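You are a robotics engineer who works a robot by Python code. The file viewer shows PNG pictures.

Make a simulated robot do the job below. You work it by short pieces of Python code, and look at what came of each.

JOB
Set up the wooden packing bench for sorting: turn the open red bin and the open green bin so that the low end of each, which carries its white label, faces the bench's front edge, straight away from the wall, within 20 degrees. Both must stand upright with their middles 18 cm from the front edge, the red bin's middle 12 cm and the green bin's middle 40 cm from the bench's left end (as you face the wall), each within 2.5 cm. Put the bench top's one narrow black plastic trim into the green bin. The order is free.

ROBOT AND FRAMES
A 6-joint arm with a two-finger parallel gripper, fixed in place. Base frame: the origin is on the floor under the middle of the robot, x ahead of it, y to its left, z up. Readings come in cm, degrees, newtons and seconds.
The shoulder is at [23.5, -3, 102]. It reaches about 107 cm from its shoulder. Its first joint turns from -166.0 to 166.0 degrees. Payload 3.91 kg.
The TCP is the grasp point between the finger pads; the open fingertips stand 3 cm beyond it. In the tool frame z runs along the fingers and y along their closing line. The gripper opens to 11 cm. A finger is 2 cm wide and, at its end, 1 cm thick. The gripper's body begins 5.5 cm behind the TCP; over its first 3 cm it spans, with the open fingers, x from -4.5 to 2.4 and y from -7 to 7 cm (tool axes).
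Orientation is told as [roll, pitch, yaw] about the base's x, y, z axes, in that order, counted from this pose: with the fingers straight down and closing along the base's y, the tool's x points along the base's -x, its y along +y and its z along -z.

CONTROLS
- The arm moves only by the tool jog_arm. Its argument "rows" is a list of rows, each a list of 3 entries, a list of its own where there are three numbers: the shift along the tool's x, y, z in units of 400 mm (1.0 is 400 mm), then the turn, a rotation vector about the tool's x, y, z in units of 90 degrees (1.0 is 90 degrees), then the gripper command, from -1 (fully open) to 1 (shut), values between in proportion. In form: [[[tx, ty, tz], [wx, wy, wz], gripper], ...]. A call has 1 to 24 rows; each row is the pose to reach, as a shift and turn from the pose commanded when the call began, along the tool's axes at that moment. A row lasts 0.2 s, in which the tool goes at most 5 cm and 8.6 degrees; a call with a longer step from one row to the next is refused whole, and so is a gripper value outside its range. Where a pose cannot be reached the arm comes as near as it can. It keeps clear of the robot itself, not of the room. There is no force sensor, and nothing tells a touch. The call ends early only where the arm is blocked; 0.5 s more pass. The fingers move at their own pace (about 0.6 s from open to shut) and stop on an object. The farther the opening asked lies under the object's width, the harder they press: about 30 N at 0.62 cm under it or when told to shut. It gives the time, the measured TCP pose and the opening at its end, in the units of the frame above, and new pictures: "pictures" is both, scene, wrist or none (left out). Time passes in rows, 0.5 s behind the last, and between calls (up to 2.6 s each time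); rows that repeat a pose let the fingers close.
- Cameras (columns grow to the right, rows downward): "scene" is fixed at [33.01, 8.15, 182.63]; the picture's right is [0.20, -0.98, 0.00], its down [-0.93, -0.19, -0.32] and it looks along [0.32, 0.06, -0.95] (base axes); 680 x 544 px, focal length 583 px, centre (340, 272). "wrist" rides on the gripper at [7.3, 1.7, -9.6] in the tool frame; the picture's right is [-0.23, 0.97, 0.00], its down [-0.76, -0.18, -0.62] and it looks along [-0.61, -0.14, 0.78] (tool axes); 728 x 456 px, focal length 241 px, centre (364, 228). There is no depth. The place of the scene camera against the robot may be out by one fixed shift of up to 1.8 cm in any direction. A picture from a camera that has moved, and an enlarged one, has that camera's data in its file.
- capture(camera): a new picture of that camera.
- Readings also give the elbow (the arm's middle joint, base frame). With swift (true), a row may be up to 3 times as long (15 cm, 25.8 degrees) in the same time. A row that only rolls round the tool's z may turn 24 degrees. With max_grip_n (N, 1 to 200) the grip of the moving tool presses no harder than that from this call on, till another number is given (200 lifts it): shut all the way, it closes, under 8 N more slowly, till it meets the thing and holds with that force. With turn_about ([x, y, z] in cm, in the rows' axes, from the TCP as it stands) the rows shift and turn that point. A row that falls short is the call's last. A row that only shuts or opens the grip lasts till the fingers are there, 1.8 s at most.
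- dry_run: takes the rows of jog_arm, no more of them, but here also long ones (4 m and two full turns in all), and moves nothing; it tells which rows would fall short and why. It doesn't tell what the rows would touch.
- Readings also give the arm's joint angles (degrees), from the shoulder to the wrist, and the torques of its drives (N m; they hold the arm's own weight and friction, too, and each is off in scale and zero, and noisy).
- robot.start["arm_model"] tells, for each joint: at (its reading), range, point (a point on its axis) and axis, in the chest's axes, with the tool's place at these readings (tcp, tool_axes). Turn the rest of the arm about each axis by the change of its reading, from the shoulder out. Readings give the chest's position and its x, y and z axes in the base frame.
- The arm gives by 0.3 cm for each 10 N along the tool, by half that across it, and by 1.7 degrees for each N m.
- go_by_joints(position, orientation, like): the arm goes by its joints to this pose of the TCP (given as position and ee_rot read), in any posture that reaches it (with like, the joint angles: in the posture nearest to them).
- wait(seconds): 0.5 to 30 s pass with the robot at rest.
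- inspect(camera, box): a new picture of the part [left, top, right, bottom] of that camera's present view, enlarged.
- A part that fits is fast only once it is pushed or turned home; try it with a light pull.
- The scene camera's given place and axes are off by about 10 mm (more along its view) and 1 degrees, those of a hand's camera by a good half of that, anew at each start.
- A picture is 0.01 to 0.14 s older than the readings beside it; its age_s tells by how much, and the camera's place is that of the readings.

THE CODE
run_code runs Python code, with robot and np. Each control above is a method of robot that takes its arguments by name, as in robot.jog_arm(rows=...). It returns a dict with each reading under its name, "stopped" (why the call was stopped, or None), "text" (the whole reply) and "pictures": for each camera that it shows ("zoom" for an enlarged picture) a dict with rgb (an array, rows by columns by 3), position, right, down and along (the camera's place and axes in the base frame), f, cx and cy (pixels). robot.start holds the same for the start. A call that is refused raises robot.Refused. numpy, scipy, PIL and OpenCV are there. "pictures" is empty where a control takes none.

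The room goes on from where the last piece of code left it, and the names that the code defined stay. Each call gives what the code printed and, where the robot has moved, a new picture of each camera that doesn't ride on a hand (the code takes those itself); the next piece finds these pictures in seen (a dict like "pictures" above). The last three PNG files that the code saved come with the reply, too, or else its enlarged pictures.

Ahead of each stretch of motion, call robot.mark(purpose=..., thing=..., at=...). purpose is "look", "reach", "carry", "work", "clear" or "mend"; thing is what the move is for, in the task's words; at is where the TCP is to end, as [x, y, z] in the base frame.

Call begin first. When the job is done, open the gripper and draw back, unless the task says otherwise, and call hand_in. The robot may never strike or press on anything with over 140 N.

Request:
begin()

```text
The code runs in /workdir/runs/start0.
time_s: 0.0
position: [45.3, -18.85, 120.63]
ee_rot: [-0.1, -0.1, 0.0]
grip_width: 11.01
joint angles: [35.9, -27.7, 0.0, 124.4, -0.1, 83.2, -35.8]
joint torques: [0.67, -1.78, -1.56, -12.48, -0.27, 0.02, 0.15]
elbow: [10.4, 6.55, 141.69]
chest position: [23.45, 0.05, 101.95]
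chest axes: [[1.0, -0.0002, -0.0001], [0.0002, 1.0, 0.0], [0.0001, 0.0, 1.0]]
at 0 s; pictures: scene
```

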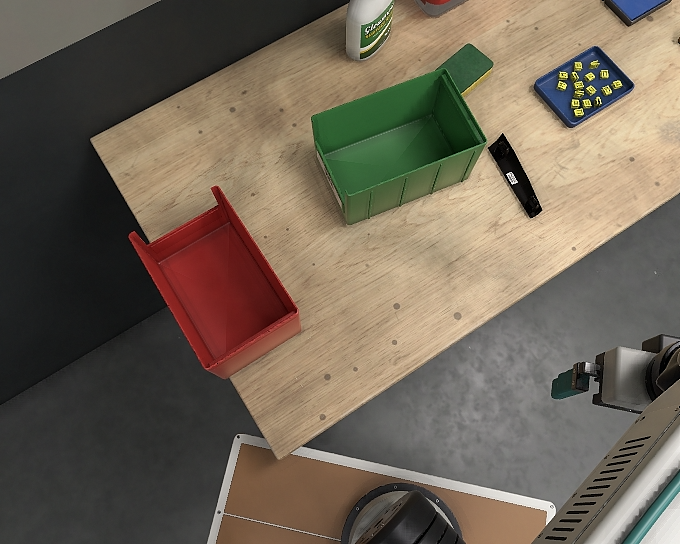

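```python
print(robot.start.keys())
for k,v in robot.start.items():
    if k not in('pictures',): print(k,v)
for c,p in robot.start['pictures'].items():
    print(c,{k:v for k,v in p.items() if k!='rgb'})
from PIL import Image
w=robot.capture(camera='wrist')
print({k:v for k,v in w['pictures']['wrist'].items() if k!='rgb'})
Image.fromarray(w['pictures']['wrist']['rgb']).save('w0.png')
s=robot.capture(camera='scene')
S0=s['pictures']['scene']
Image.fromarray(S0['rgb']).resize((1360,1088),Image.LANCZOS).save('s0.png')
```

```text
dict_keys(['stopped', 'text', 'time_s', 'position', 'ee_rot', 'grip_width', 'joint angles', 'joint torques', 'elbow', 'chest position', 'chest axes', 'pictures', 'arm_model'])
stopped None
text time_s: 0.0
position: [45.3, -18.85, 120.63]
ee_rot: [-0.1, -0.1, 0.0]
grip_width: 11.01
joint angles: [35.9, -27.7, 0.0, 124.4, -0.1, 83.2, -35.8]
joint torques: [0.67, -1.78, -1.56, -12.48, -0.27, 0.02, 0.15]
elbow: [10.4, 6.55, 141.69]
chest position: [23.45, 0.05, 101.95]
chest axes: [[1.0, -0.0002, -0.0001], [0.0002, 1.0, 0.0], [0.0001, 0.0, 1.0]]
time_s 0.0
position [45.3, -18.85, 120.63]
ee_rot [-0.1, -0.1, 0.0]
grip_width 11.01
joint angles [35.9, -27.7, 0.0, 124.4, -0.1, 83.2, -35.8]
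joint torques [0.67, -1.78, -1.56, -12.48, -0.27, 0.02, 0.15]
elbow [10.4, 6.55, 141.69]
chest position [23.45, 0.05, 101.95]
chest axes [[1.0, -0.0002, -0.0001], [0.0002, 1.0, 0.0], [0.0001, 0.0, 1.0]]
arm_model {'at': [35.88, -27.71, 0.0, 124.37, -0.05, 83.23, -35.85], 'range': [[-164.0, 164.0], [-84.0, 118.0], [0.0, 0.0], [2.0, 147.0], [-164.0, 164.0], [-115.0, 115.0], [-172.0, 172.0]], 'point': [[-0.01, -3.0, -14.99], [-0.01, -3.0, 0.01], [-4.87, 0.52, 11.43], [-13.24, 6.57, 40.0], [-1.78, -1.72, 42.52], [21.76, -18.74, 39.13], [21.76, -18.75, 32.13]], 'axis': [[0.0001, 0.0, -1.0], [0.586, 0.8103, 0.0], [0.0, 0.0, 0.0], [0.586, 0.8103, 0.0], [0.8048, -0.5821, -0.1159], [0.5859, 0.8103, -0.0008], [0.0012, -0.0019, -1.0]], 'slides': [False, False, False, False, False, False, False], 'tcp': [21.78, -18.78, 18.63], 'tool_axes': [[-1.0, 0.0004, -0.0012], [0.0004, 1.0, -0.0019], [0.0012, -0.0019, -1.0]]}
scene {'position': array([ 33.01,   8.15, 182.63]), 'right': array([ 0.197 , -0.9804,  0.    ]), 'down': array([-0.9275, -0.1864, -0.324 ]), 'along': array([ 0.3176,  0.0638, -0.9461]), 'f': 583.1, 'cx': 340.0, 'cy': 272.0, 'age_s': 0.107}
wrist {'position': array([ 38.05, -16.81, 130.19]), 'right': array([ 0.2285,  0.9735, -0.0025]), 'down': array([ 0.7611, -0.1771,  0.624 ]), 'along': array([ 0.6071, -0.1445, -0.7814]), 'f': 241.0, 'cx': 364.0, 'cy': 228.0, 'age_s': 0.119}
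{'position': array([ 38.05, -16.81, 130.19]), 'right': array([ 0.2285,  0.9735, -0.0025]), 'down': array([ 0.7611, -0.1771,  0.624 ]), 'along': array([ 0.6071, -0.1445, -0.7814]), 'f': 241.0, 'cx': 364.0, 'cy': 228.0, 'age_s': 0.119}
at 0 s; pictures: w0.png, s0.png
```

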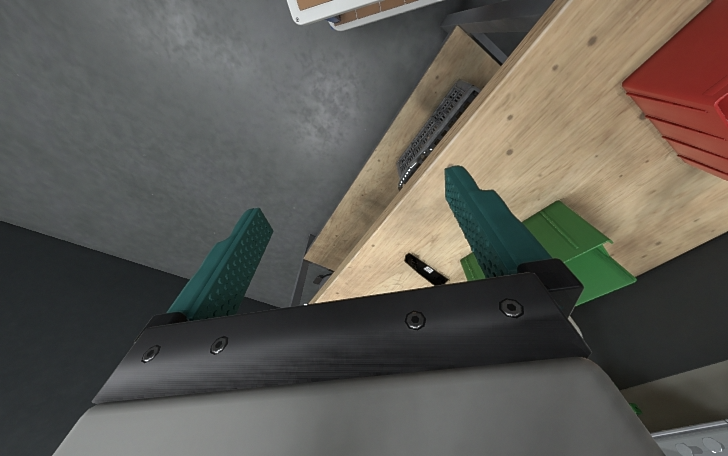

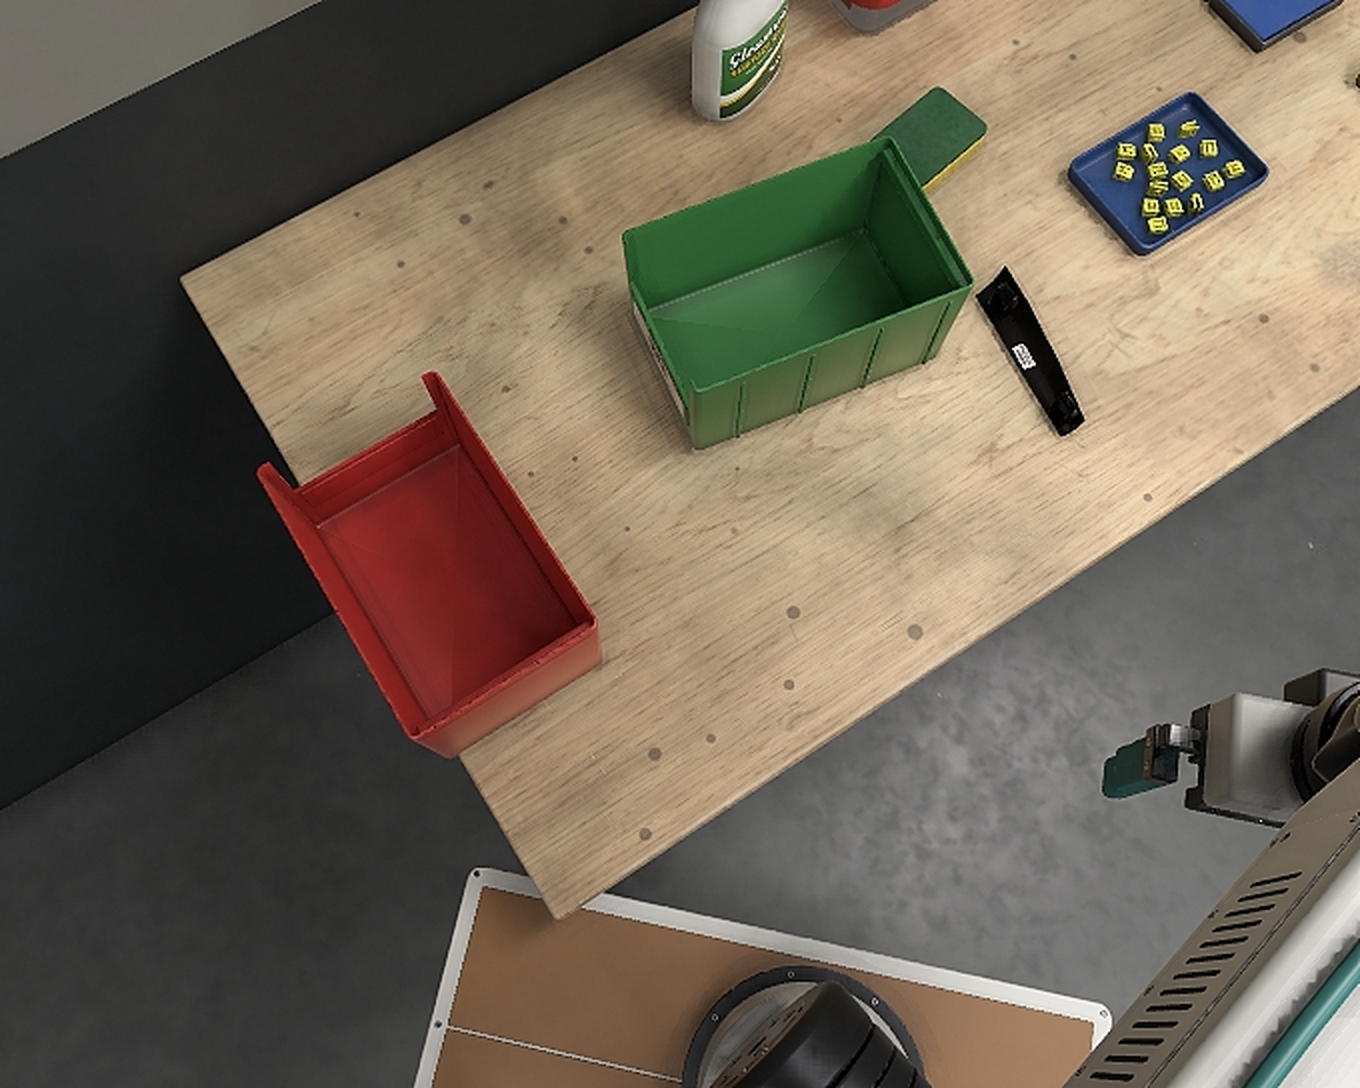

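```python
Z={}
for n,b in dict(red=[110,170,330,390],green=[295,50,505,240],trim=[460,115,570,230]).items():
    r=robot.inspect(camera='scene',box=b)
    Z[n]=r['pictures']['zoom']
    print(n,{k:v for k,v in Z[n].items() if k!='rgb'},Z[n]['rgb'].shape)
    Image.fromarray(Z[n]['rgb']).save(f'z_{n}.png')
W0=w['pictures']['wrist']
```

```text
red {'position': array([ 33.01,   8.15, 182.63]), 'right': array([ 0.197 , -0.9804,  0.    ]), 'down': array([-0.9275, -0.1864, -0.324 ]), 'along': array([ 0.3176,  0.0638, -0.9461]), 'f': 1441.8, 'cx': 636.7, 'cy': 252.2, 'age_s': 0.107} (544, 680, 3)
green {'position': array([ 33.01,   8.15, 182.63]), 'right': array([ 0.197 , -0.9804,  0.    ]), 'down': array([-0.9275, -0.1864, -0.324 ]), 'along': array([ 0.3176,  0.0638, -0.9461]), 'f': 1669.5, 'cx': 168.2, 'cy': 635.6, 'age_s': 0.107} (544, 680, 3)
trim {'position': array([ 33.01,   8.15, 182.63]), 'right': array([ 0.197 , -0.9804,  0.    ]), 'down': array([-0.9275, -0.1864, -0.324 ]), 'along': array([ 0.3176,  0.0638, -0.9461]), 'f': 2758.2, 'cx': -487.8, 'cy': 742.7, 'age_s': 0.107} (544, 680, 3)
at 0 s; pictures: z_red.png, z_green.png, z_trim.png
```

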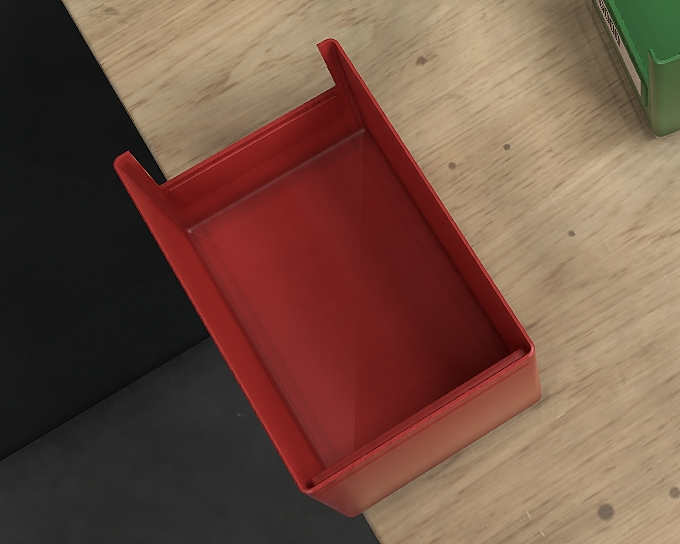

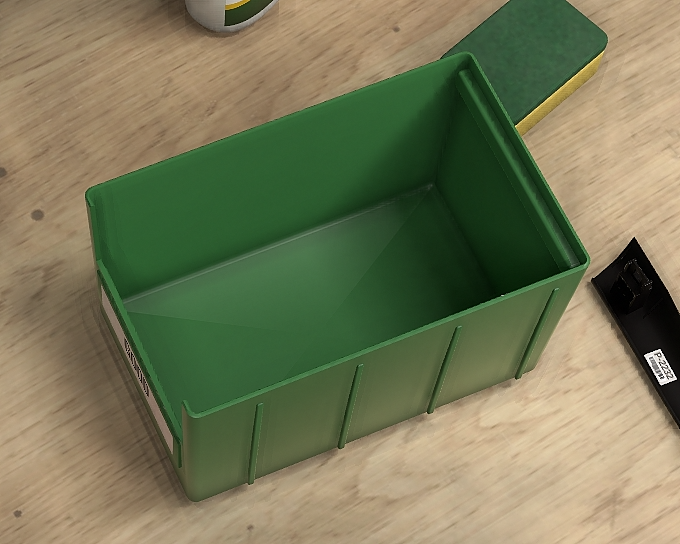

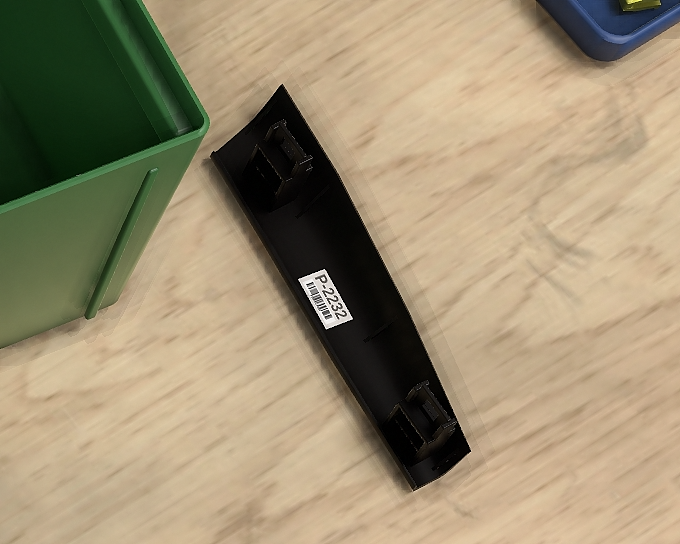

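```python
for n,b in dict(wa=[480,0,728,190],wb=[380,170,650,320],wc=[470,0,650,170]).items():
    r=robot.inspect(camera='wrist',box=b)
    Z[n]=r['pictures']['zoom']
    print(n,{k:v for k,v in Z[n].items() if k!='rgb'},Z[n]['rgb'].shape)
    Image.fromarray(Z[n]['rgb']).save(f'z_{n}.png')
```

```text
wa {'position': array([ 38.05, -16.81, 130.19]), 'right': array([ 0.2285,  0.9735, -0.0025]), 'down': array([ 0.7611, -0.1771,  0.624 ]), 'along': array([ 0.6071, -0.1445, -0.7814]), 'f': 578.3, 'cx': -145.6, 'cy': 547.2, 'age_s': 0.119} (456, 728, 3)
wb {'position': array([ 38.05, -16.81, 130.19]), 'right': array([ 0.2285,  0.9735, -0.0025]), 'down': array([ 0.7611, -0.1771,  0.624 ]), 'along': array([ 0.6071, -0.1445, -0.7814]), 'f': 649.7, 'cx': -43.1, 'cy': 182.2, 'age_s': 0.119} (456, 728, 3)
wc {'position': array([ 38.05, -16.81, 130.19]), 'right': array([ 0.2285,  0.9735, -0.0025]), 'down': array([ 0.7611, -0.1771,  0.624 ]), 'along': array([ 0.6071, -0.1445, -0.7814]), 'f': 646.3, 'cx': -161.7, 'cy': 611.6, 'age_s': 0.119} (456, 728, 3)
at 0 s; pictures: z_wa.png, z_wb.png, z_wc.png
```

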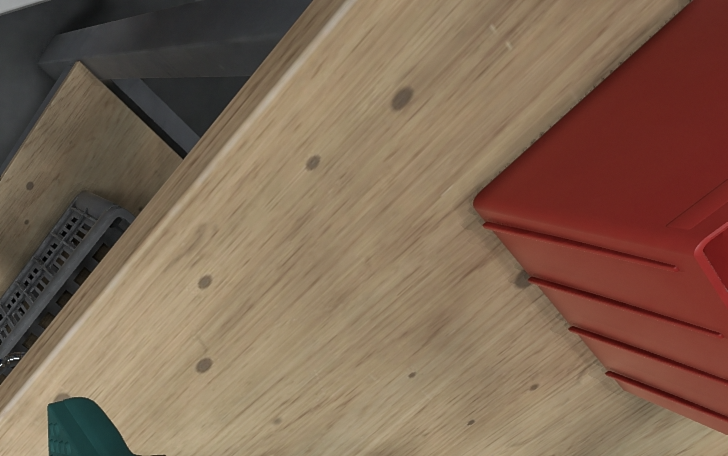

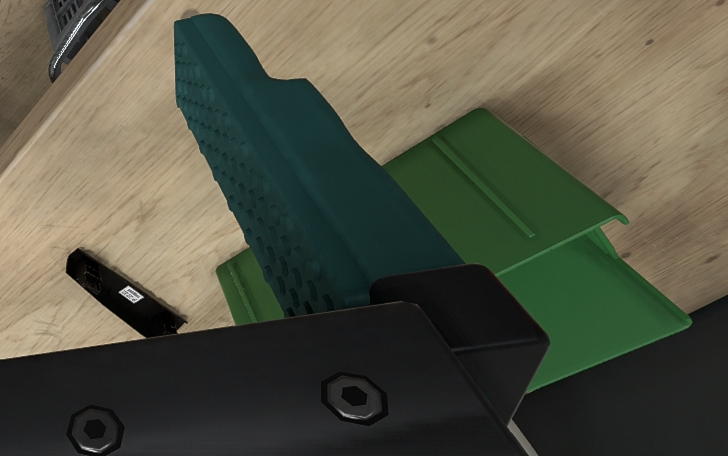

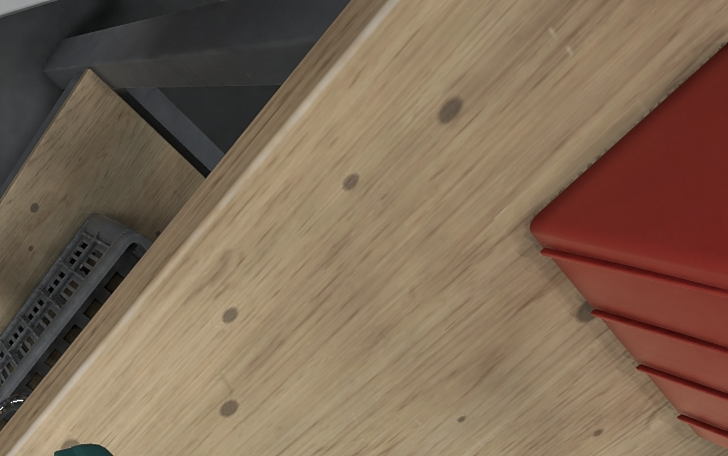

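```python
def ray(P,u,v):
    d=np.array(P['along'])+np.array(P['right'])*(u-P['cx'])/P['f']+np.array(P['down'])*(v-P['cy'])/P['f']
    return np.array(P['position'],float),d/np.linalg.norm(d)
def tri(*rs):
    A=np.zeros((3,3));b=np.zeros(3)
    for o,d in rs:
        M=np.eye(3)-np.outer(d,d);A+=M;b+=M@o
    p=np.linalg.solve(A,b)
    return p,[round(float(np.linalg.norm(np.cross(p-o,d))),2) for o,d in rs]
def onz(P,u,v,z):
    o,d=ray(P,u,v);return o+d*(z-o[2])/d[2]
def proj(P,p):
    q=np.array(p,float)-P['position'];z=q@P['along']
    return np.array([P['cx']+P['f']*(q@P['right'])/z,P['cy']+P['f']*(q@P['down'])/z])
np.set_printoptions(precision=2,suppress=True)
pairs=[((402,98),(654,754)),((313,162),(711,738)),((205,282),(789,685)),((204,365),(793,612)),((412,375),(627,528)),((471,422),(575,459)),((534,387),(531,473))]
for a,b in pairs:
    print(tri(ray(Z['wa'],*a),ray(S0,b[0]/2,b[1]/2)))
print('label',tri(ray(Z['wb'],132,294),ray(Z['trim'],326,298)))
print('trim narrow end',tri(ray(Z['wb'],80,248),ray(Z['trim'],414,490)))
print('green bot corner',tri(ray(Z['wb'],481,109),ray(Z['green'],194,501)))
print('green top corner',tri(ray(Z['wb'],626,219),ray(Z['green'],190,416)))
print('green top far corner',tri(ray(Z['wb'],692,323),ray(Z['green'],87,191)))
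print('red bot corner',tri(ray(Z['wa'],474,204),ray(Z['red'],540,399)))
print('red top corner',tri(ray(Z['wa'],697,249),ray(Z['red'],534,347)))
```

```text
(array([46.14, 13.04, 88.84]), [0.51, 0.51])
(array([48.27,  8.84, 88.94]), [0.53, 0.53])
(array([53.85,  3.48, 88.9 ]), [0.47, 0.47])
(array([60.01,  4.25, 88.69]), [0.53, 0.53])
(array([64.46, 19.41, 88.65]), [0.63, 0.63])
(array([69.77, 25.24, 88.66]), [0.67, 0.67])
(array([67.68, 28.67, 88.65]), [0.72, 0.72])
label (array([ 87.78, -11.86,  88.72]), [0.59, 0.59])
trim narrow end (array([ 80.52, -15.94,  88.7 ]), [0.53, 0.53])
green bot corner (array([72.66, 14.88, 89.08]), [0.58, 0.58])
green top corner (array([ 72.04,  15.13, 101.94]), [0.48, 0.48])
green top far corner (array([ 84.61,  23.74, 101.52]), [0.78, 0.78])
red bot corner (array([52.63, 18.75, 89.29]), [0.39, 0.39])
red top corner (array([ 52.75,  18.41, 101.66]), [0.56, 0.56])
at 0 s; pictures: none, as the robot has not moved
```

```python
for n,b in dict(cf=[240,410,330,480],cb=[60,110,150,180],fe=[560,170,680,270]).items():
    r=robot.inspect(camera='scene',box=b)
    Z[n]=r['pictures']['zoom']
    Image.fromarray(Z[n]['rgb']).save(f'z_{n}.png')
zt=88.8
print('red top',[onz(Z['red'],*p,101.6) for p in [(115,160),(335,39),(536,347),(304,492)]])
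print('green top',[onz(Z['green'],*p,101.6) for p in [(86,190),(470,52),(590,266),(190,418)]])
print('bench',[onz(S0,p[0]/2,p[1]/2,zt) for p in [(181,277),(557,918),(1360,385),(700,3)]])
print('trim',[onz(Z['trim'],*p,zt+.5) for p in [(211,156),(283,84),(470,451),(414,490)]])
```

```text
red top [array([ 59.77,  45.84, 101.6 ]), array([ 70.32,  34.9 , 101.6 ]), array([ 53.35,  18.2 , 101.6 ]), array([ 42.56,  29.14, 101.6 ])]
green top [array([ 85.37,  23.4 , 101.6 ]), array([ 98.92,   3.45, 101.6 ]), array([ 86.08,  -5.07, 101.6 ]), array([ 72.55,  14.9 , 101.6 ])]
bench [array([80.97, 64.75, 88.8 ]), array([32.95, 17.75, 88.8 ]), array([ 91.16, -42.04,  88.8 ]), array([121.59,  23.89,  88.8 ])]
trim [array([93.1 , -7.27, 89.3 ]), array([96.84, -9.65, 89.3 ]), array([ 82.56, -18.15,  89.3 ]), array([ 80.57, -16.26,  89.3 ])]
at 0 s; pictures: z_cf.png, z_cb.png, z_fe.png
```

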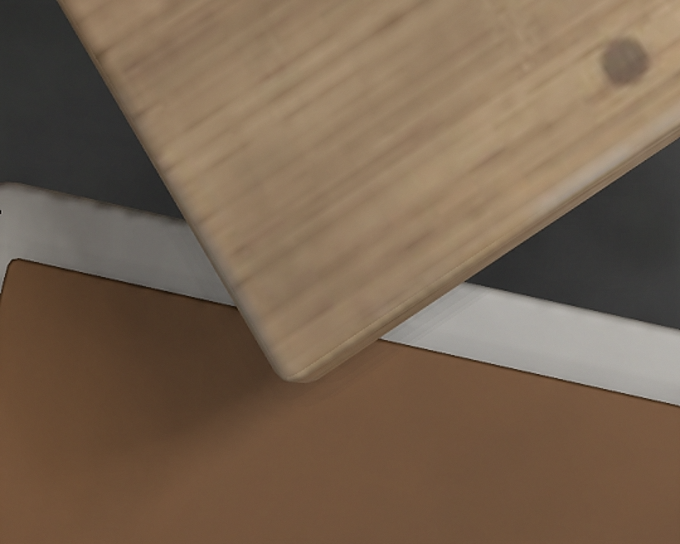

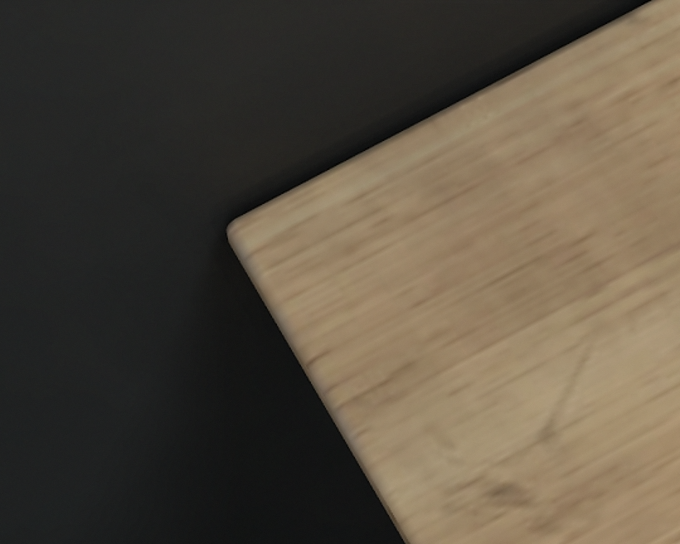

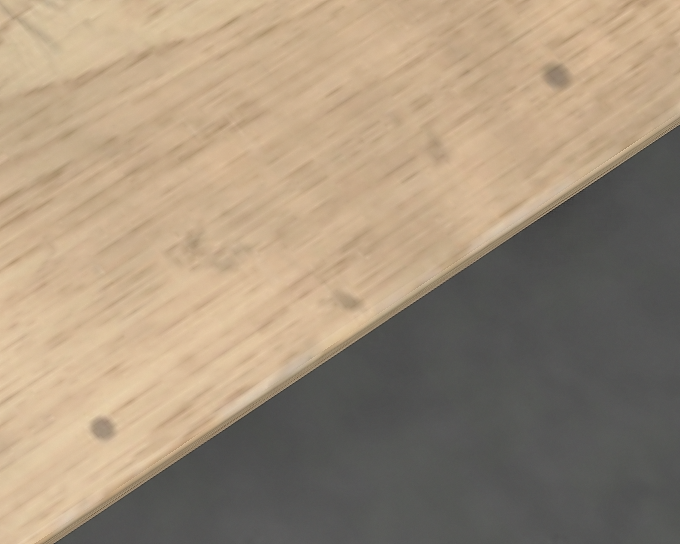

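```python
from scipy.spatial.transform import Rotation as Rot
R0=np.diag([-1.,1,-1])
def Rof(e): return Rot.from_euler('xyz',e,degrees=True).as_matrix()@R0
Rs=Rof(robot.start['ee_rot']); ps=np.array(robot.start['position'])
def toolray(P,u,v,R,p):
    o,d=ray(P,u,v); return R.T@(o-p),R.T@d
for px in [(92,404),(148,326),(535,272),(592,355),(583,288),(560,259),(258,208),(447,167),(52,455),(655,455)]:
    o,d=toolray(W0,*px,Rs,ps)
    print(px,[o+d*(x-o[0])/d[0] for x in (2.4,1.0)])
# bench frame
fe=[onz(Z['cf'],330,360,zt),onz(Z['cf'],680,128,zt),onz(Z['fe'],45,543,zt),onz(Z['fe'],680,119,zt)]
le=[onz(Z['cf'],270,362,zt),onz(Z['cf'],57,0,zt),onz(Z['cb'],405,543,zt),onz(Z['cb'],229,240,zt)]
print(fe,le)
def fit(p):
    p=np.array(p)[:,:2];c=p.mean(0);d=np.linalg.svd(p-c)[2][0]
    if d[0]<0:d=-d
    return c,d
cf_,df=fit(fe);cl,dl=fit(le)
t=np.linalg.solve(np.array([df,-dl]).T,cl-cf_);O=cf_+t[0]*df
print(O,np.degrees(np.arctan2(df[1],df[0])),np.degrees(np.arctan2(dl[1],dl[0])))
U=df;V=np.array([-df[1],df[0]])
def B(p): q=np.array(p)[:2]-O; return np.array([q@U,q@V])
def fromB(u,v,z): return np.r_[O+u*U+v*V,z]
print('red',[B(onz(Z['red'],*p,101.6)) for p in [(115,160),(335,39),(536,347),(304,492)]])
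print('green',[B(onz(Z['green'],*p,101.6)) for p in [(86,190),(470,52),(590,266),(190,418)]])
print('trim',[B(onz(Z['trim'],*p,zt+.5)) for p in [(211,156),(283,84),(470,451),(414,490)]])
print('sponge',[B(onz(S0,p[0]/2,p[1]/2,zt+3)) for p in [(875,135),(940,87),(987,128),(925,187)]])
print('bottle',[B(onz(S0,p[0]/2,p[1]/2,zt)) for p in [(700,115),(730,120),(780,70)]])
r=robot.inspect(camera='scene',box=[540,320,680,430]);Z['g']=r['pictures']['zoom'];Image.fromarray(Z['g']['rgb']).save('z_g.png')
```

```text
(92, 404) [array([ 2.4 , -5.31, -7.83]), array([ 1.  , -7.43, -7.32])]
(148, 326) [array([ 2.4 , -5.37, -5.98]), array([ 1.  , -7.52, -4.94])]
(535, 272) [array([ 2.4 ,  4.77, -6.01]), array([ 1.  ,  5.56, -4.97])]
(592, 355) [array([ 2.4 ,  4.73, -7.78]), array([ 1.  ,  5.51, -7.25])]
(583, 288) [array([ 2.4 ,  5.38, -6.55]), array([ 1.  ,  6.36, -5.67])]
(560, 259) [array([ 2.4 ,  5.42, -5.75]), array([ 1.  ,  6.41, -4.65])]
(258, 208) [array([ 2.4 , -4.06, -0.46]), array([ 1.  , -5.83,  2.18])]
(447, 167) [array([ 2.4 ,  4.36, -0.33]), array([1.  , 5.03, 2.35])]
(52, 455) [array([ 2.4 , -5.37, -8.66]), array([ 1.  , -7.51, -8.39])]
(655, 455) [array([ 2.4 ,  4.64, -8.98]), array([ 1.  ,  5.39, -8.8 ])]
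[array([33.44, 17.05, 88.8 ]), array([39.32, 11.01, 88.8 ]), array([ 72.39, -22.72,  88.8 ]), array([ 91.28, -42.04,  88.8 ])] [array([33.17, 18.24, 88.8 ]), array([39.29, 24.26, 88.8 ]), array([73.47, 57.78, 88.8 ]), array([80.51, 64.63, 88.8 ])]
[32.7  17.79] -45.601366883451504 44.430085670037194
red [array([-1.1 , 38.97]), array([14.09, 38.85]), array([14.15, 15.04]), array([-1.21, 14.99])]
green [array([32.84, 41.56]), array([56.57, 37.28]), array([53.68, 22.15]), array([29.94, 26.45])]
trim [array([60.17, 25.62]), array([64.48, 26.63]), array([60.56, 10.48]), array([57.82, 10.38])]
sponge [array([61.4 , 43.51]), array([69.82, 44.57]), array([70.67, 38.42]), array([61.87, 36.36])]
bottle [array([50.3 , 56.33]), array([52.42, 54.25]), array([59.89, 56.52])]
at 0 s; pictures: z_g.png
```

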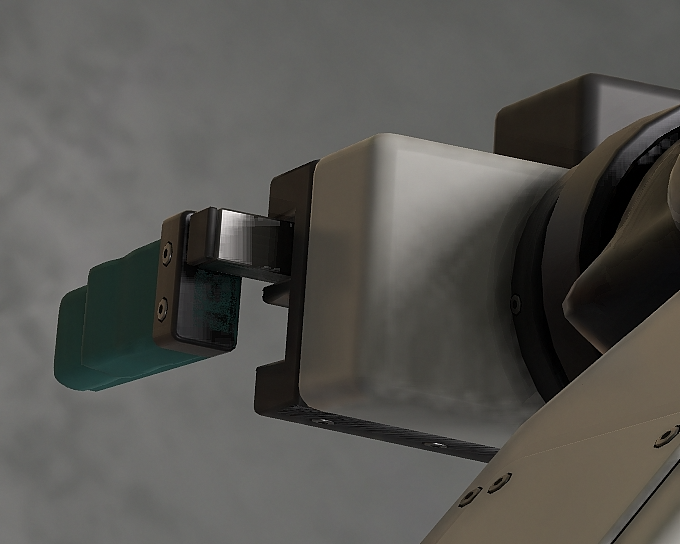

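```python
def T(p,R,q): return np.array(p)+R@np.array(q,float)
for q in [(1,6.5,3),(-1,6.5,3),(1,5.5,3),(-1,5.5,3),(2.4,5,-6),(-2.4,5,-6),(2.4,5,-7.8),(-2.4,5,-7.8),(1.3,7,-5.5),(-1.3,7,-5.5)]:
    print(q,proj(Z['g'],T(ps,Rs,q)))
for a,b in pairs:
    for zz in (88.8,):
        print(onz(Z['wa'],*a,zz)-onz(S0,b[0]/2,b[1]/2,zz))
print(onz(Z['wb'],132,294,zt)-onz(Z['trim'],326,298,zt))
print(onz(Z['wb'],692,323,101.6)-onz(Z['green'],87,191,101.6))
print(onz(Z['wb'],626,219,101.6)-onz(Z['green'],190,416,101.6))
```

```text
(1, 6.5, 3) [ 19.96 411.49]
(-1, 6.5, 3) [ 27.55 323.61]
(1, 5.5, 3) [ 64.55 420.4 ]
(-1, 5.5, 3) [ 71.71 332.35]
(2.4, 5, -6) [244.93 448.76]
(-2.4, 5, -6) [259.75 206.2 ]
(2.4, 5, -7.8) [283.81 439.49]
(-2.4, 5, -7.8) [298.01 189.61]
(1.3, 7, -5.5) [135.48 374.56]
(-1.3, 7, -5.5) [145.06 244.85]
[-1.04  0.03  0.  ]
[-1.06  0.14  0.  ]
[-0.93  0.24  0.  ]
[-1.08  0.25  0.  ]
[-1.34  0.14  0.  ]
[-1.45  0.15 -0.  ]
[-1.55  0.08  0.  ]
[-1.04  0.91  0.  ]
[-1.87  0.32  0.  ]
[-0.8   0.65  0.  ]
at 0 s; pictures: none, as the robot has not moved
```

```python
from scipy.interpolate import CubicSpline, PchipInterpolator
OFF=np.array([-0.9,0.15,0])
YB=np.degrees(np.arctan2(V[1],V[0]))
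print(YB)
def Ryaw(y): return Rot.from_euler('z',y,degrees=True).as_matrix()@R0
cmd=dict(p=ps.copy(),R=Rs.copy(),yaw=0.0,g=11.0)
def gval(w): return float(np.clip(1-2*w/11.,-1,1))
def torows(poses):
    rows=[]
    for p,R,w in poses:
        t=cmd['R'].T@(np.array(p)-cmd['p'])/40
        rv=Rot.from_matrix(cmd['R'].T@R).as_rotvec(degrees=True)/90
        rows.append([t.tolist(),rv.tolist(),gval(w)])
    return rows
def show(r): print({k:r[k] for k in ('time_s','position','ee_rot','grip_width','joint angles','joint torques','stopped')})
def run(seq,pictures=None,**kw):
    # seq rows: x,y,z,yaw,width
    assert len(seq)<=24,len(seq)
    poses=[(s[:3],Ryaw(s[3]),s[4]) for s in seq]
    rows=torows(poses)
    if pictures: kw['pictures']=pictures
    r=robot.jog_arm(rows=rows,**kw)
    cmd.update(p=np.array(seq[-1][:3],float),R=Ryaw(seq[-1][3]),yaw=float(seq[-1][3]),g=float(seq[-1][4]))
    show(r)
    if r['stopped']: print(r['text'])
    return r
def dry(seq):
    r=robot.dry_run(rows=torows([(s[:3],Ryaw(s[3]),s[4]) for s in seq]));print(r['text']);return r
def cur(): return np.r_[cmd['p'],cmd['yaw'],cmd['g']]
def path(wps,vmax=4.0,wmax=8.0,ramp=2.0,start=None,n=None):
    W=np.array([cur() if start is None else start]+[np.array(w,float) for w in wps])
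    cost=lambda D: np.maximum(np.linalg.norm(D[:,:3],axis=1)/vmax,np.abs(D[:,3])/wmax)
    s=np.r_[0,np.cumsum(np.maximum(cost(np.diff(W,axis=0)),1e-3))]
    f=PchipInterpolator(s,W); ss=np.linspace(0,s[-1],600);D=f(ss)
    L=np.r_[0,np.cumsum(cost(np.diff(D,axis=0))+1e-9)]
    N=n or int(np.ceil(L[-1]+ramp))
    tt=np.linspace(0,N,N*50+1);vel=np.clip(np.minimum(tt,N-tt)/min(ramp,N/2),0,1);x=np.r_[0,np.cumsum((vel[1:]+vel[:-1])/2)];x=x/x[-1]*L[-1]
    return f(np.interp(x[50::50],L,ss))
def stats(seq):
    D=np.diff(np.vstack([cur(),seq]),axis=0);print(len(seq),'max step',np.linalg.norm(D[:,:3],axis=1).max(),np.abs(D[:,3]).max())
# ribs along the green bin's wall
a=onz(Z['green'],190,418,101.6);b=onz(Z['green'],590,266,101.6);e=(b-a)/np.linalg.norm(b-a)
print('ribs',[round(float((onz(Z['green'],*p,100.2)-a)@e),1) for p in [(260,405),(360,366),(459,327),(556,289)]],np.linalg.norm(b-a))
gr=fromB(-1.0,26.6,99.6)+OFF
print(gr)
pre=np.r_[gr[:2],108.5,YB,6]
seq=path([[54,10,115,22,8.5],pre]);stats(seq);print(seq);dry(seq)
end=fromB(12+7.5,18.3,102)+OFF
dry([pre,np.r_[gr,YB,6],np.r_[gr[:2],102,YB,0]]+[np.r_[gr[:2]+(end[:2]-gr[:2])*k/6,102,YB-k*29.9,0] for k in range(1,7)])
```

```text
44.3986331165485
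ribs [4.1, 10.2, 16.3, 22.4] 24.122216363653834
[50.11 37.26 99.6 ]
17 max step 3.959851259511129 3.1441645070735404
[[ 45.76 -17.99 120.48   0.63  10.93]
 [ 47.1  -15.38 120.02   2.55  10.71]
 [ 48.77 -11.84 119.38   5.18  10.41]
 [ 50.26  -8.24 118.71   7.89  10.1 ]
 [ 51.56  -4.57 118.    10.68   9.78]
 [ 52.62  -0.82 117.25  13.55   9.46]
 [ 53.41   2.98 116.48  16.49   9.12]
 [ 53.88   6.83 115.68  19.5    8.78]
 [ 54.    10.7  114.85  22.55   8.44]
 [ 53.93  14.56 114.    25.63   8.09]
 [ 53.75  18.42 113.12  28.75   7.74]
 [ 53.41  22.26 112.23  31.88   7.39]
 [ 52.9   26.08 111.31  35.02   7.04]
 [ 52.18  29.86 110.38  38.16   6.69]
 [ 51.26  33.6  109.44  41.3    6.34]
 [ 50.42  36.35 108.73  43.63   6.09]
 [ 50.11  37.26 108.5   44.4    6.  ]]
every row is in reach
every row is in reach
at 0 s; pictures: scene
```

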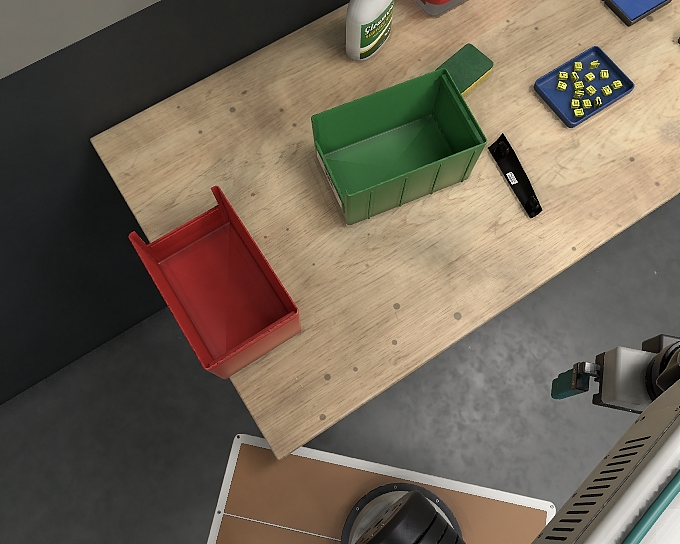

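```python
gr=fromB(-1.0,26.0,99.6)+OFF
pre=np.r_[gr[:2],108.5,YB,6]
seq=path([[52,10,115,22,8.5],pre]);stats(seq)
robot.mark(purpose='reach',thing='red bin',at=gr.tolist())
r=run(seq,pictures='both')
W1=r['pictures']['wrist'];Image.fromarray(W1['rgb']).resize((1456,912),Image.LANCZOS).save('w1.png')
print({k:v for k,v in W1.items() if k!='rgb'})
```

```text
17 max step 3.8742742450451506 3.172798640556344
{'time_s': 3.9, 'position': [49.58, 37.08, 108.41], 'ee_rot': [0.1, 0.1, 44.3], 'grip_width': 6.0, 'joint angles': [-56.8, 4.3, 0.0, 112.3, 0.2, 63.5, 12.4], 'joint torques': [0.3, -17.05, -2.11, -12.24, -0.14, 0.04, 0.25], 'stopped': None}
{'position': array([ 43.22,  33.27, 118.08]), 'right': array([-0.52,  0.86,  0.  ]), 'down': array([0.67, 0.4 , 0.62]), 'along': array([ 0.53,  0.32, -0.78]), 'f': 241.0, 'cx': 364.0, 'cy': 228.0, 'age_s': 0.113}
at 4 s; pictures: scene, w1.png
```

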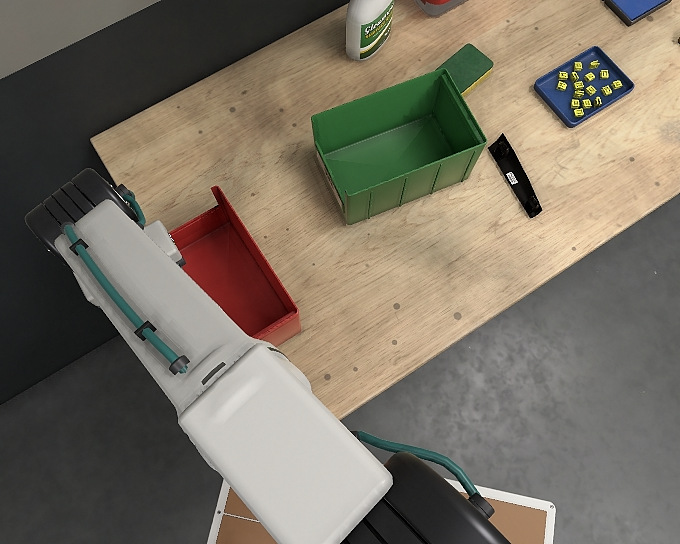

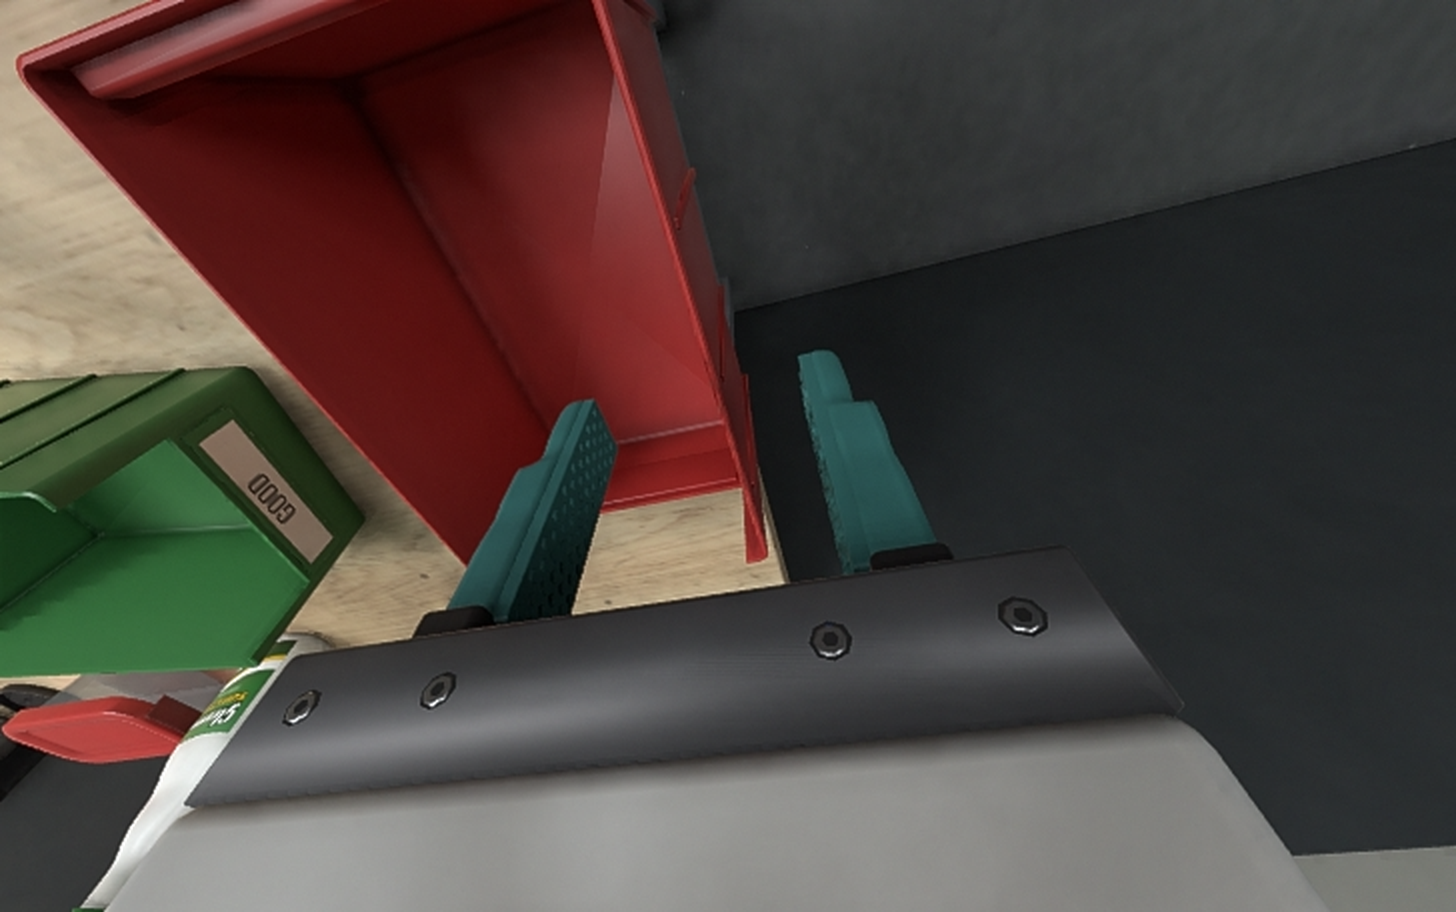

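```python
p1=np.array(r['position']);R1=Rof(r['ee_rot'])
print('corner',tri(ray(W1,19/2,66/2),ray(Z['wa'],697,249)))
print('green bot',tri(ray(W1,245/2,368/2),ray(Z['wb'],481,109)))
print('green top',tri(ray(W1,35/2,496/2),ray(Z['wb'],626,219)))
print('green top far',tri(ray(W1,250/2,668/2),ray(Z['wb'],692,323)))
for zz in (101.6,102):
  for px in [(599,0),(668,235),(712,395),(749,555),(19,66),(465,560)]:
    q=onz(W1,px[0]/2,px[1]/2,zz);print(zz,px,q,R1.T@(q-p1),B(q-OFF))
for px in [(595,402),(800,355)]:
    o,d=toolray(W1,px[0]/2,px[1]/2,R1,p1);print([o+d*(z-o[2])/d[2] for z in (2.5,3)])
for px in [(686,215),(722,375)]:
    q=onz(W1,px[0]/2,px[1]/2,100.0);print('rib',R1.T@(q-p1))
```

```text
corner (array([ 52.14,  17.83, 102.23]), [0.23, 0.23])
green bot (array([71.59, 14.42, 90.09]), [0.3, 0.3])
green top (array([ 71.14,  14.81, 102.44]), [0.17, 0.17])
green top far (array([ 82.65,  22.88, 102.55]), [0.39, 0.39])
101.6 (599, 0) [ 43.62  29.79 101.6 ] [ 9.35 -1.06  6.82] [-0.2  16.73]
101.6 (668, 235) [ 47.64  33.74 101.6 ] [ 3.71 -1.05  6.81] [-0.21 22.37]
101.6 (712, 395) [ 52.05  37.9  101.6 ] [-2.35 -1.15  6.8 ] [-0.1  28.43]
101.6 (749, 555) [ 59.42  44.37 101.6 ] [-12.15  -1.66   6.79] [ 0.44 38.23]
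101.6 (19, 66) [ 52.77  17.11 101.6 ] [ 11.65 -16.53   6.8 ] [15.26 14.4 ]
101.6 (465, 560) [ 67.43  31.81 101.6 ] [ -9.11 -16.25   6.77] [15.02 35.17]
102 (599, 0) [ 43.61  29.88 102.  ] [ 9.3  -0.99  6.42] [-0.27 16.79]
102 (668, 235) [ 47.53  33.72 102.  ] [ 3.8  -0.98  6.41] [-0.27 22.28]
102 (712, 395) [ 51.84  37.79 102.  ] [-2.12 -1.08  6.4 ] [-0.17 28.2 ]
102 (749, 555) [ 59.03  44.11 102.  ] [-11.68  -1.58   6.39] [ 0.35 37.76]
102 (19, 66) [ 52.54  17.51 102.  ] [ 11.54 -16.09   6.4 ] [14.82 14.51]
102 (465, 560) [ 66.85  31.85 102.  ] [ -8.72 -15.81   6.37] [14.58 34.77]
[array([ 0.71, -3.82,  2.5 ]), array([ 0.44, -4.05,  3.  ])]
[array([0.84, 2.29, 2.5 ]), array([0.58, 2.31, 3.  ])]
rib [ 3.85 -0.52  8.42]
rib [-2.43 -0.77  8.4 ]
at 4 s; pictures: none, as the robot has not moved
```

```python
gr=cmd['p']+cmd['R']@np.array([0.4,-0.3,0]);gr[2]=99.8
seq=path([np.r_[gr,YB,4]],vmax=3)
seq=np.vstack([seq,np.r_[gr,YB,0],np.r_[gr,YB,0]]);stats(seq)
r=run(seq,pictures='both')
W2=r['pictures']['wrist'];Image.fromarray(W2['rgb']).resize((1456,912),Image.LANCZOS).save('w2.png')
r2=r
```

```text
7 max step 2.904785323871266 0.0
{'time_s': 6.5, 'position': [49.49, 36.11, 99.92], 'ee_rot': [-0.9, 0.1, 44.3], 'grip_width': 0.3, 'joint angles': [-56.8, 9.0, 0.0, 119.2, -1.1, 52.1, 13.2], 'joint torques': [0.78, -18.08, -1.44, -10.96, -0.21, -0.1, 0.28], 'stopped': None}
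at 6 s; pictures: scene, w2.png
```

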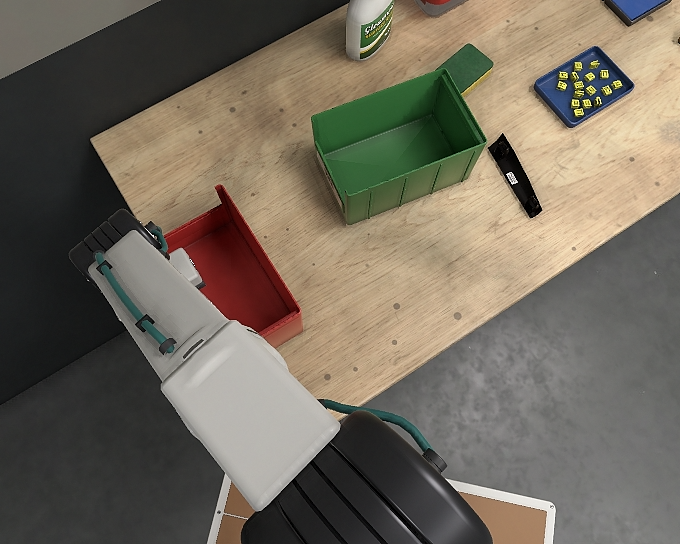

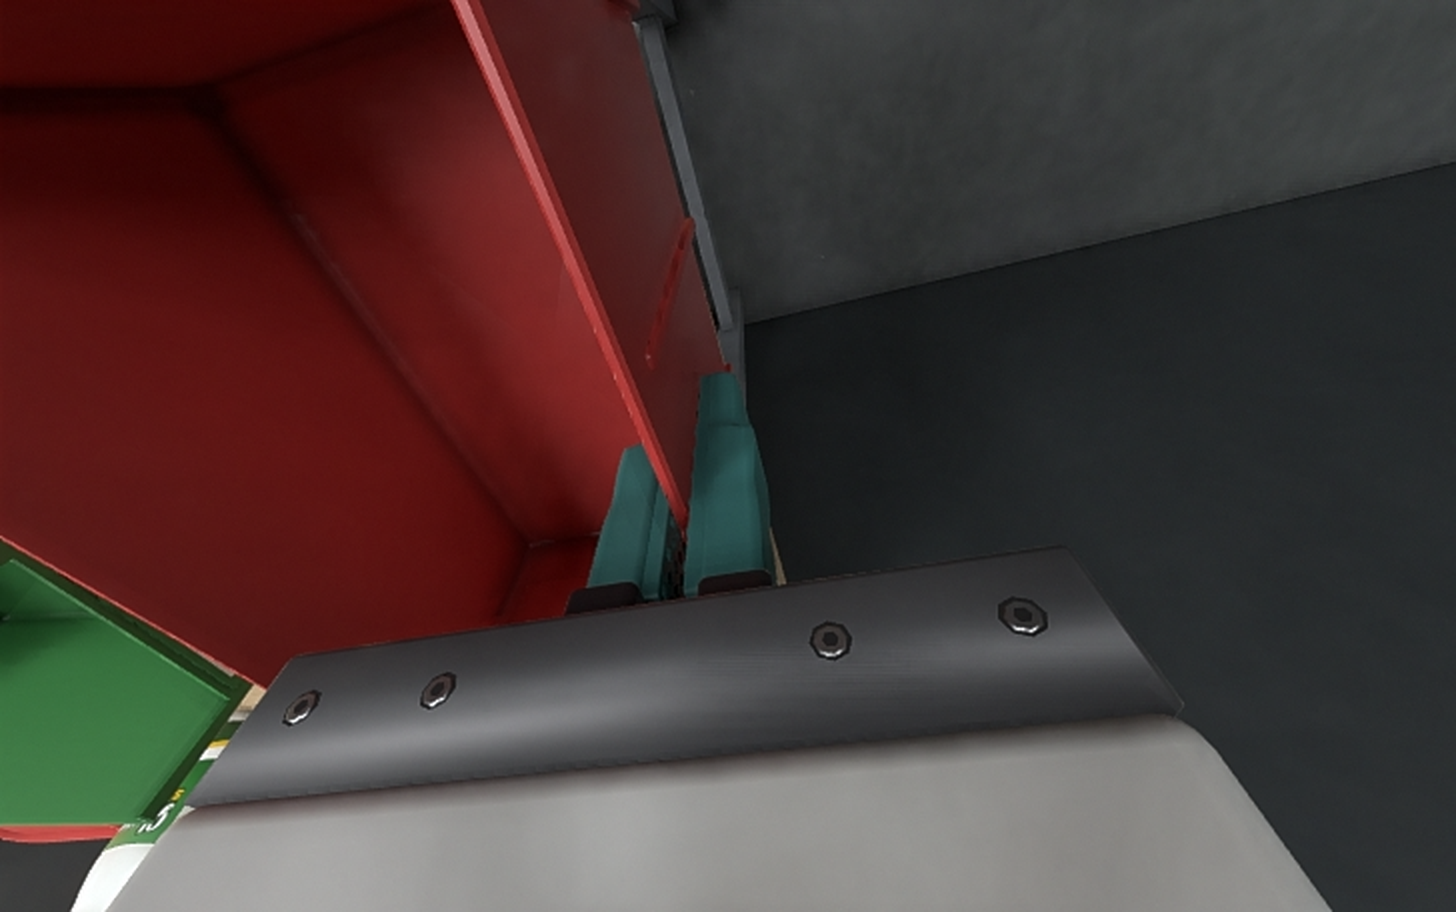

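```python
print(cmd)
rr=robot.inspect(camera='scene',box=[110,170,330,390]);Z['red2']=rr['pictures']['zoom'];Image.fromarray(Z['red2']['rgb']).save('z_red2.png')
# draft of the walls, from the first pictures
for n,px in [('red bot',(540,399)),('red bot l',(352,517))]: print(n,B(onz(Z['red'],*px,89.0)))
for n,px in [('green bot',(194,501)),('green bot r',(528,372))]: print(n,B(onz(Z['green'],*px,89.0)))
```

```text
{'p': array([49.6 , 36.35, 99.8 ]), 'R': array([[-0.71, -0.7 ,  0.  ],
       [-0.7 ,  0.71,  0.  ],
       [ 0.  ,  0.  , -1.  ]]), 'yaw': 44.3986331165485, 'g': 0.0}
red bot [13.6  15.22]
red bot l [-0.68 15.22]
green bot [30.63 26.76]
green bot r [53.  22.7]
at 6 s; pictures: z_red2.png
```

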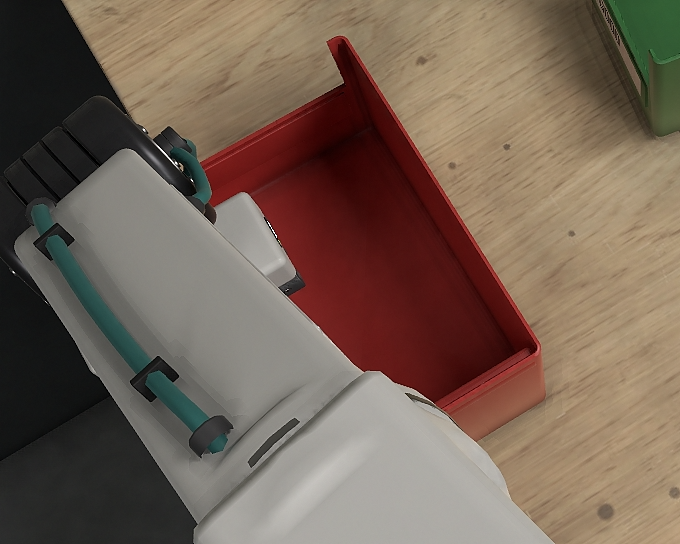

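```python
print([B(onz(Z['red2'],*p,101.6)) for p in [(345,36),(542,345)]])
def torows(poses):
    rows=[]
    for s in poses:
        t=cmd['R'].T@(np.array(s[:3])-cmd['p'])/40
        rows.append([t.tolist(),[0,0,float(-(s[3]-cmd['yaw'])/90)],gval(s[4])])
    return rows
def run(seq,pictures=None,**kw):
    assert len(seq)<=24,len(seq)
    if pictures: kw['pictures']=pictures
    r=robot.jog_arm(rows=torows(seq),**kw)
    cmd.update(p=np.array(seq[-1][:3],float),R=Ryaw(seq[-1][3]),yaw=float(seq[-1][3]),g=float(seq[-1][4]))
    show(r)
    if r['stopped']: print(r['text'])
    return r
def dry(seq):
    r=robot.dry_run(rows=torows(seq));print(r['text']);return r
def ease(N,ramp):
    tt=np.linspace(0,N,N*50+1);vel=np.clip(np.minimum(tt,N-tt)/ramp,0,1);x=np.r_[0,np.cumsum((vel[1:]+vel[:-1])/2)];return (x/x[-1])[50::50]
def carry(ctool,target,dyaw,zs,k0,ramp=2):
    N=len(zs);s=np.r_[np.zeros(k0),ease(N-k0,ramp)]
    c0=(cmd['p']+cmd['R']@ctool)[:2];out=[]
    for k in range(N):
        y=cmd['yaw']+dyaw*s[k];c=c0+(np.array(target[:2])-c0)*s[k]
        out.append(np.r_[c-(Ryaw(y)@ctool)[:2],zs[k],y,0])
    return np.array(out)
ct=np.array([-1.0,-7.5,0]);tg=fromB(12,18,0)+OFF
zs=np.r_[100.6,102.0,102.8,np.full(18,103.0),102.8,102.2,101.6]
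seq=carry(ct,tg,-180,zs,2);stats(seq);print(seq[[0,5,11,17,-1]])
d=dry(seq)
if 'every row' in d['text']:
    robot.mark(purpose='carry',thing='red bin',at=[*seq[-1,:2].tolist(),99.8])
    try:
        r=run(seq,pictures='both')
        W3=r['pictures']['wrist'];r3=r;Image.fromarray(W3['rgb']).resize((1456,912),Image.LANCZOS).save('w3.png')
    except robot.Refused as e: print('refused',e)
```

```text
[array([14.72, 38.69]), array([14.51, 14.96])]
24 max step 1.6961857142399377 9.000000000000028
[[  49.6    36.35  100.6    44.4     0.  ]
 [  51.99   37.09  103.     17.4     0.  ]
 [  58.11   33.93  103.    -36.6     0.  ]
 [  61.19   25.31  103.    -90.6     0.  ]
 [  59.02   17.3   101.6  -135.6     0.  ]]
every row is in reach
refused row 5 steps farther than a row can; nothing moved
at 6 s; pictures: scene
```

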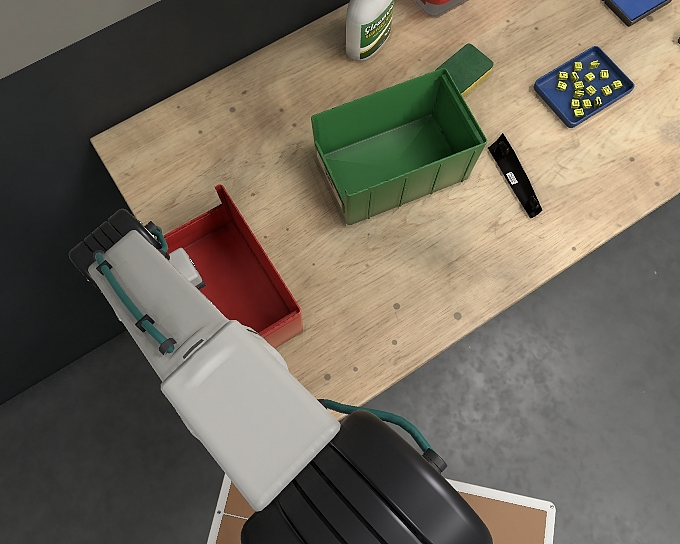

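```python
zs=np.r_[101.0,102.4,np.full(19,103.0),102.8,102.2,101.6]
seq=carry(ct,tg,-180,zs,1,ramp=1.85);stats(seq)
robot.mark(purpose='carry',thing='red bin',at=[*seq[-1,:2].tolist(),99.8])
r=run(seq,pictures='both')
W3=r['pictures']['wrist'];r3=r;Image.fromarray(W3['rgb']).resize((1456,912),Image.LANCZOS).save('w3.png')
rr=robot.inspect(camera='scene',box=[190,220,410,420]);Z['red3']=rr['pictures']['zoom'];Image.fromarray(Z['red3']['rgb']).save('z_red3.png')
```

```text
24 max step 1.6053040643693268 8.510660048968262
{'time_s': 11.7, 'position': [59.02, 17.1, 101.49], 'ee_rot': [0.2, -0.1, -135.6], 'grip_width': 0.3, 'joint angles': [-29.8, 0.1, 0.0, 127.4, -0.2, 52.6, 165.6], 'joint torques': [-0.29, -15.39, -1.99, -12.42, -0.02, 0.02, 0.13], 'stopped': None}
at 12 s; pictures: scene, w3.png, z_red3.png
```

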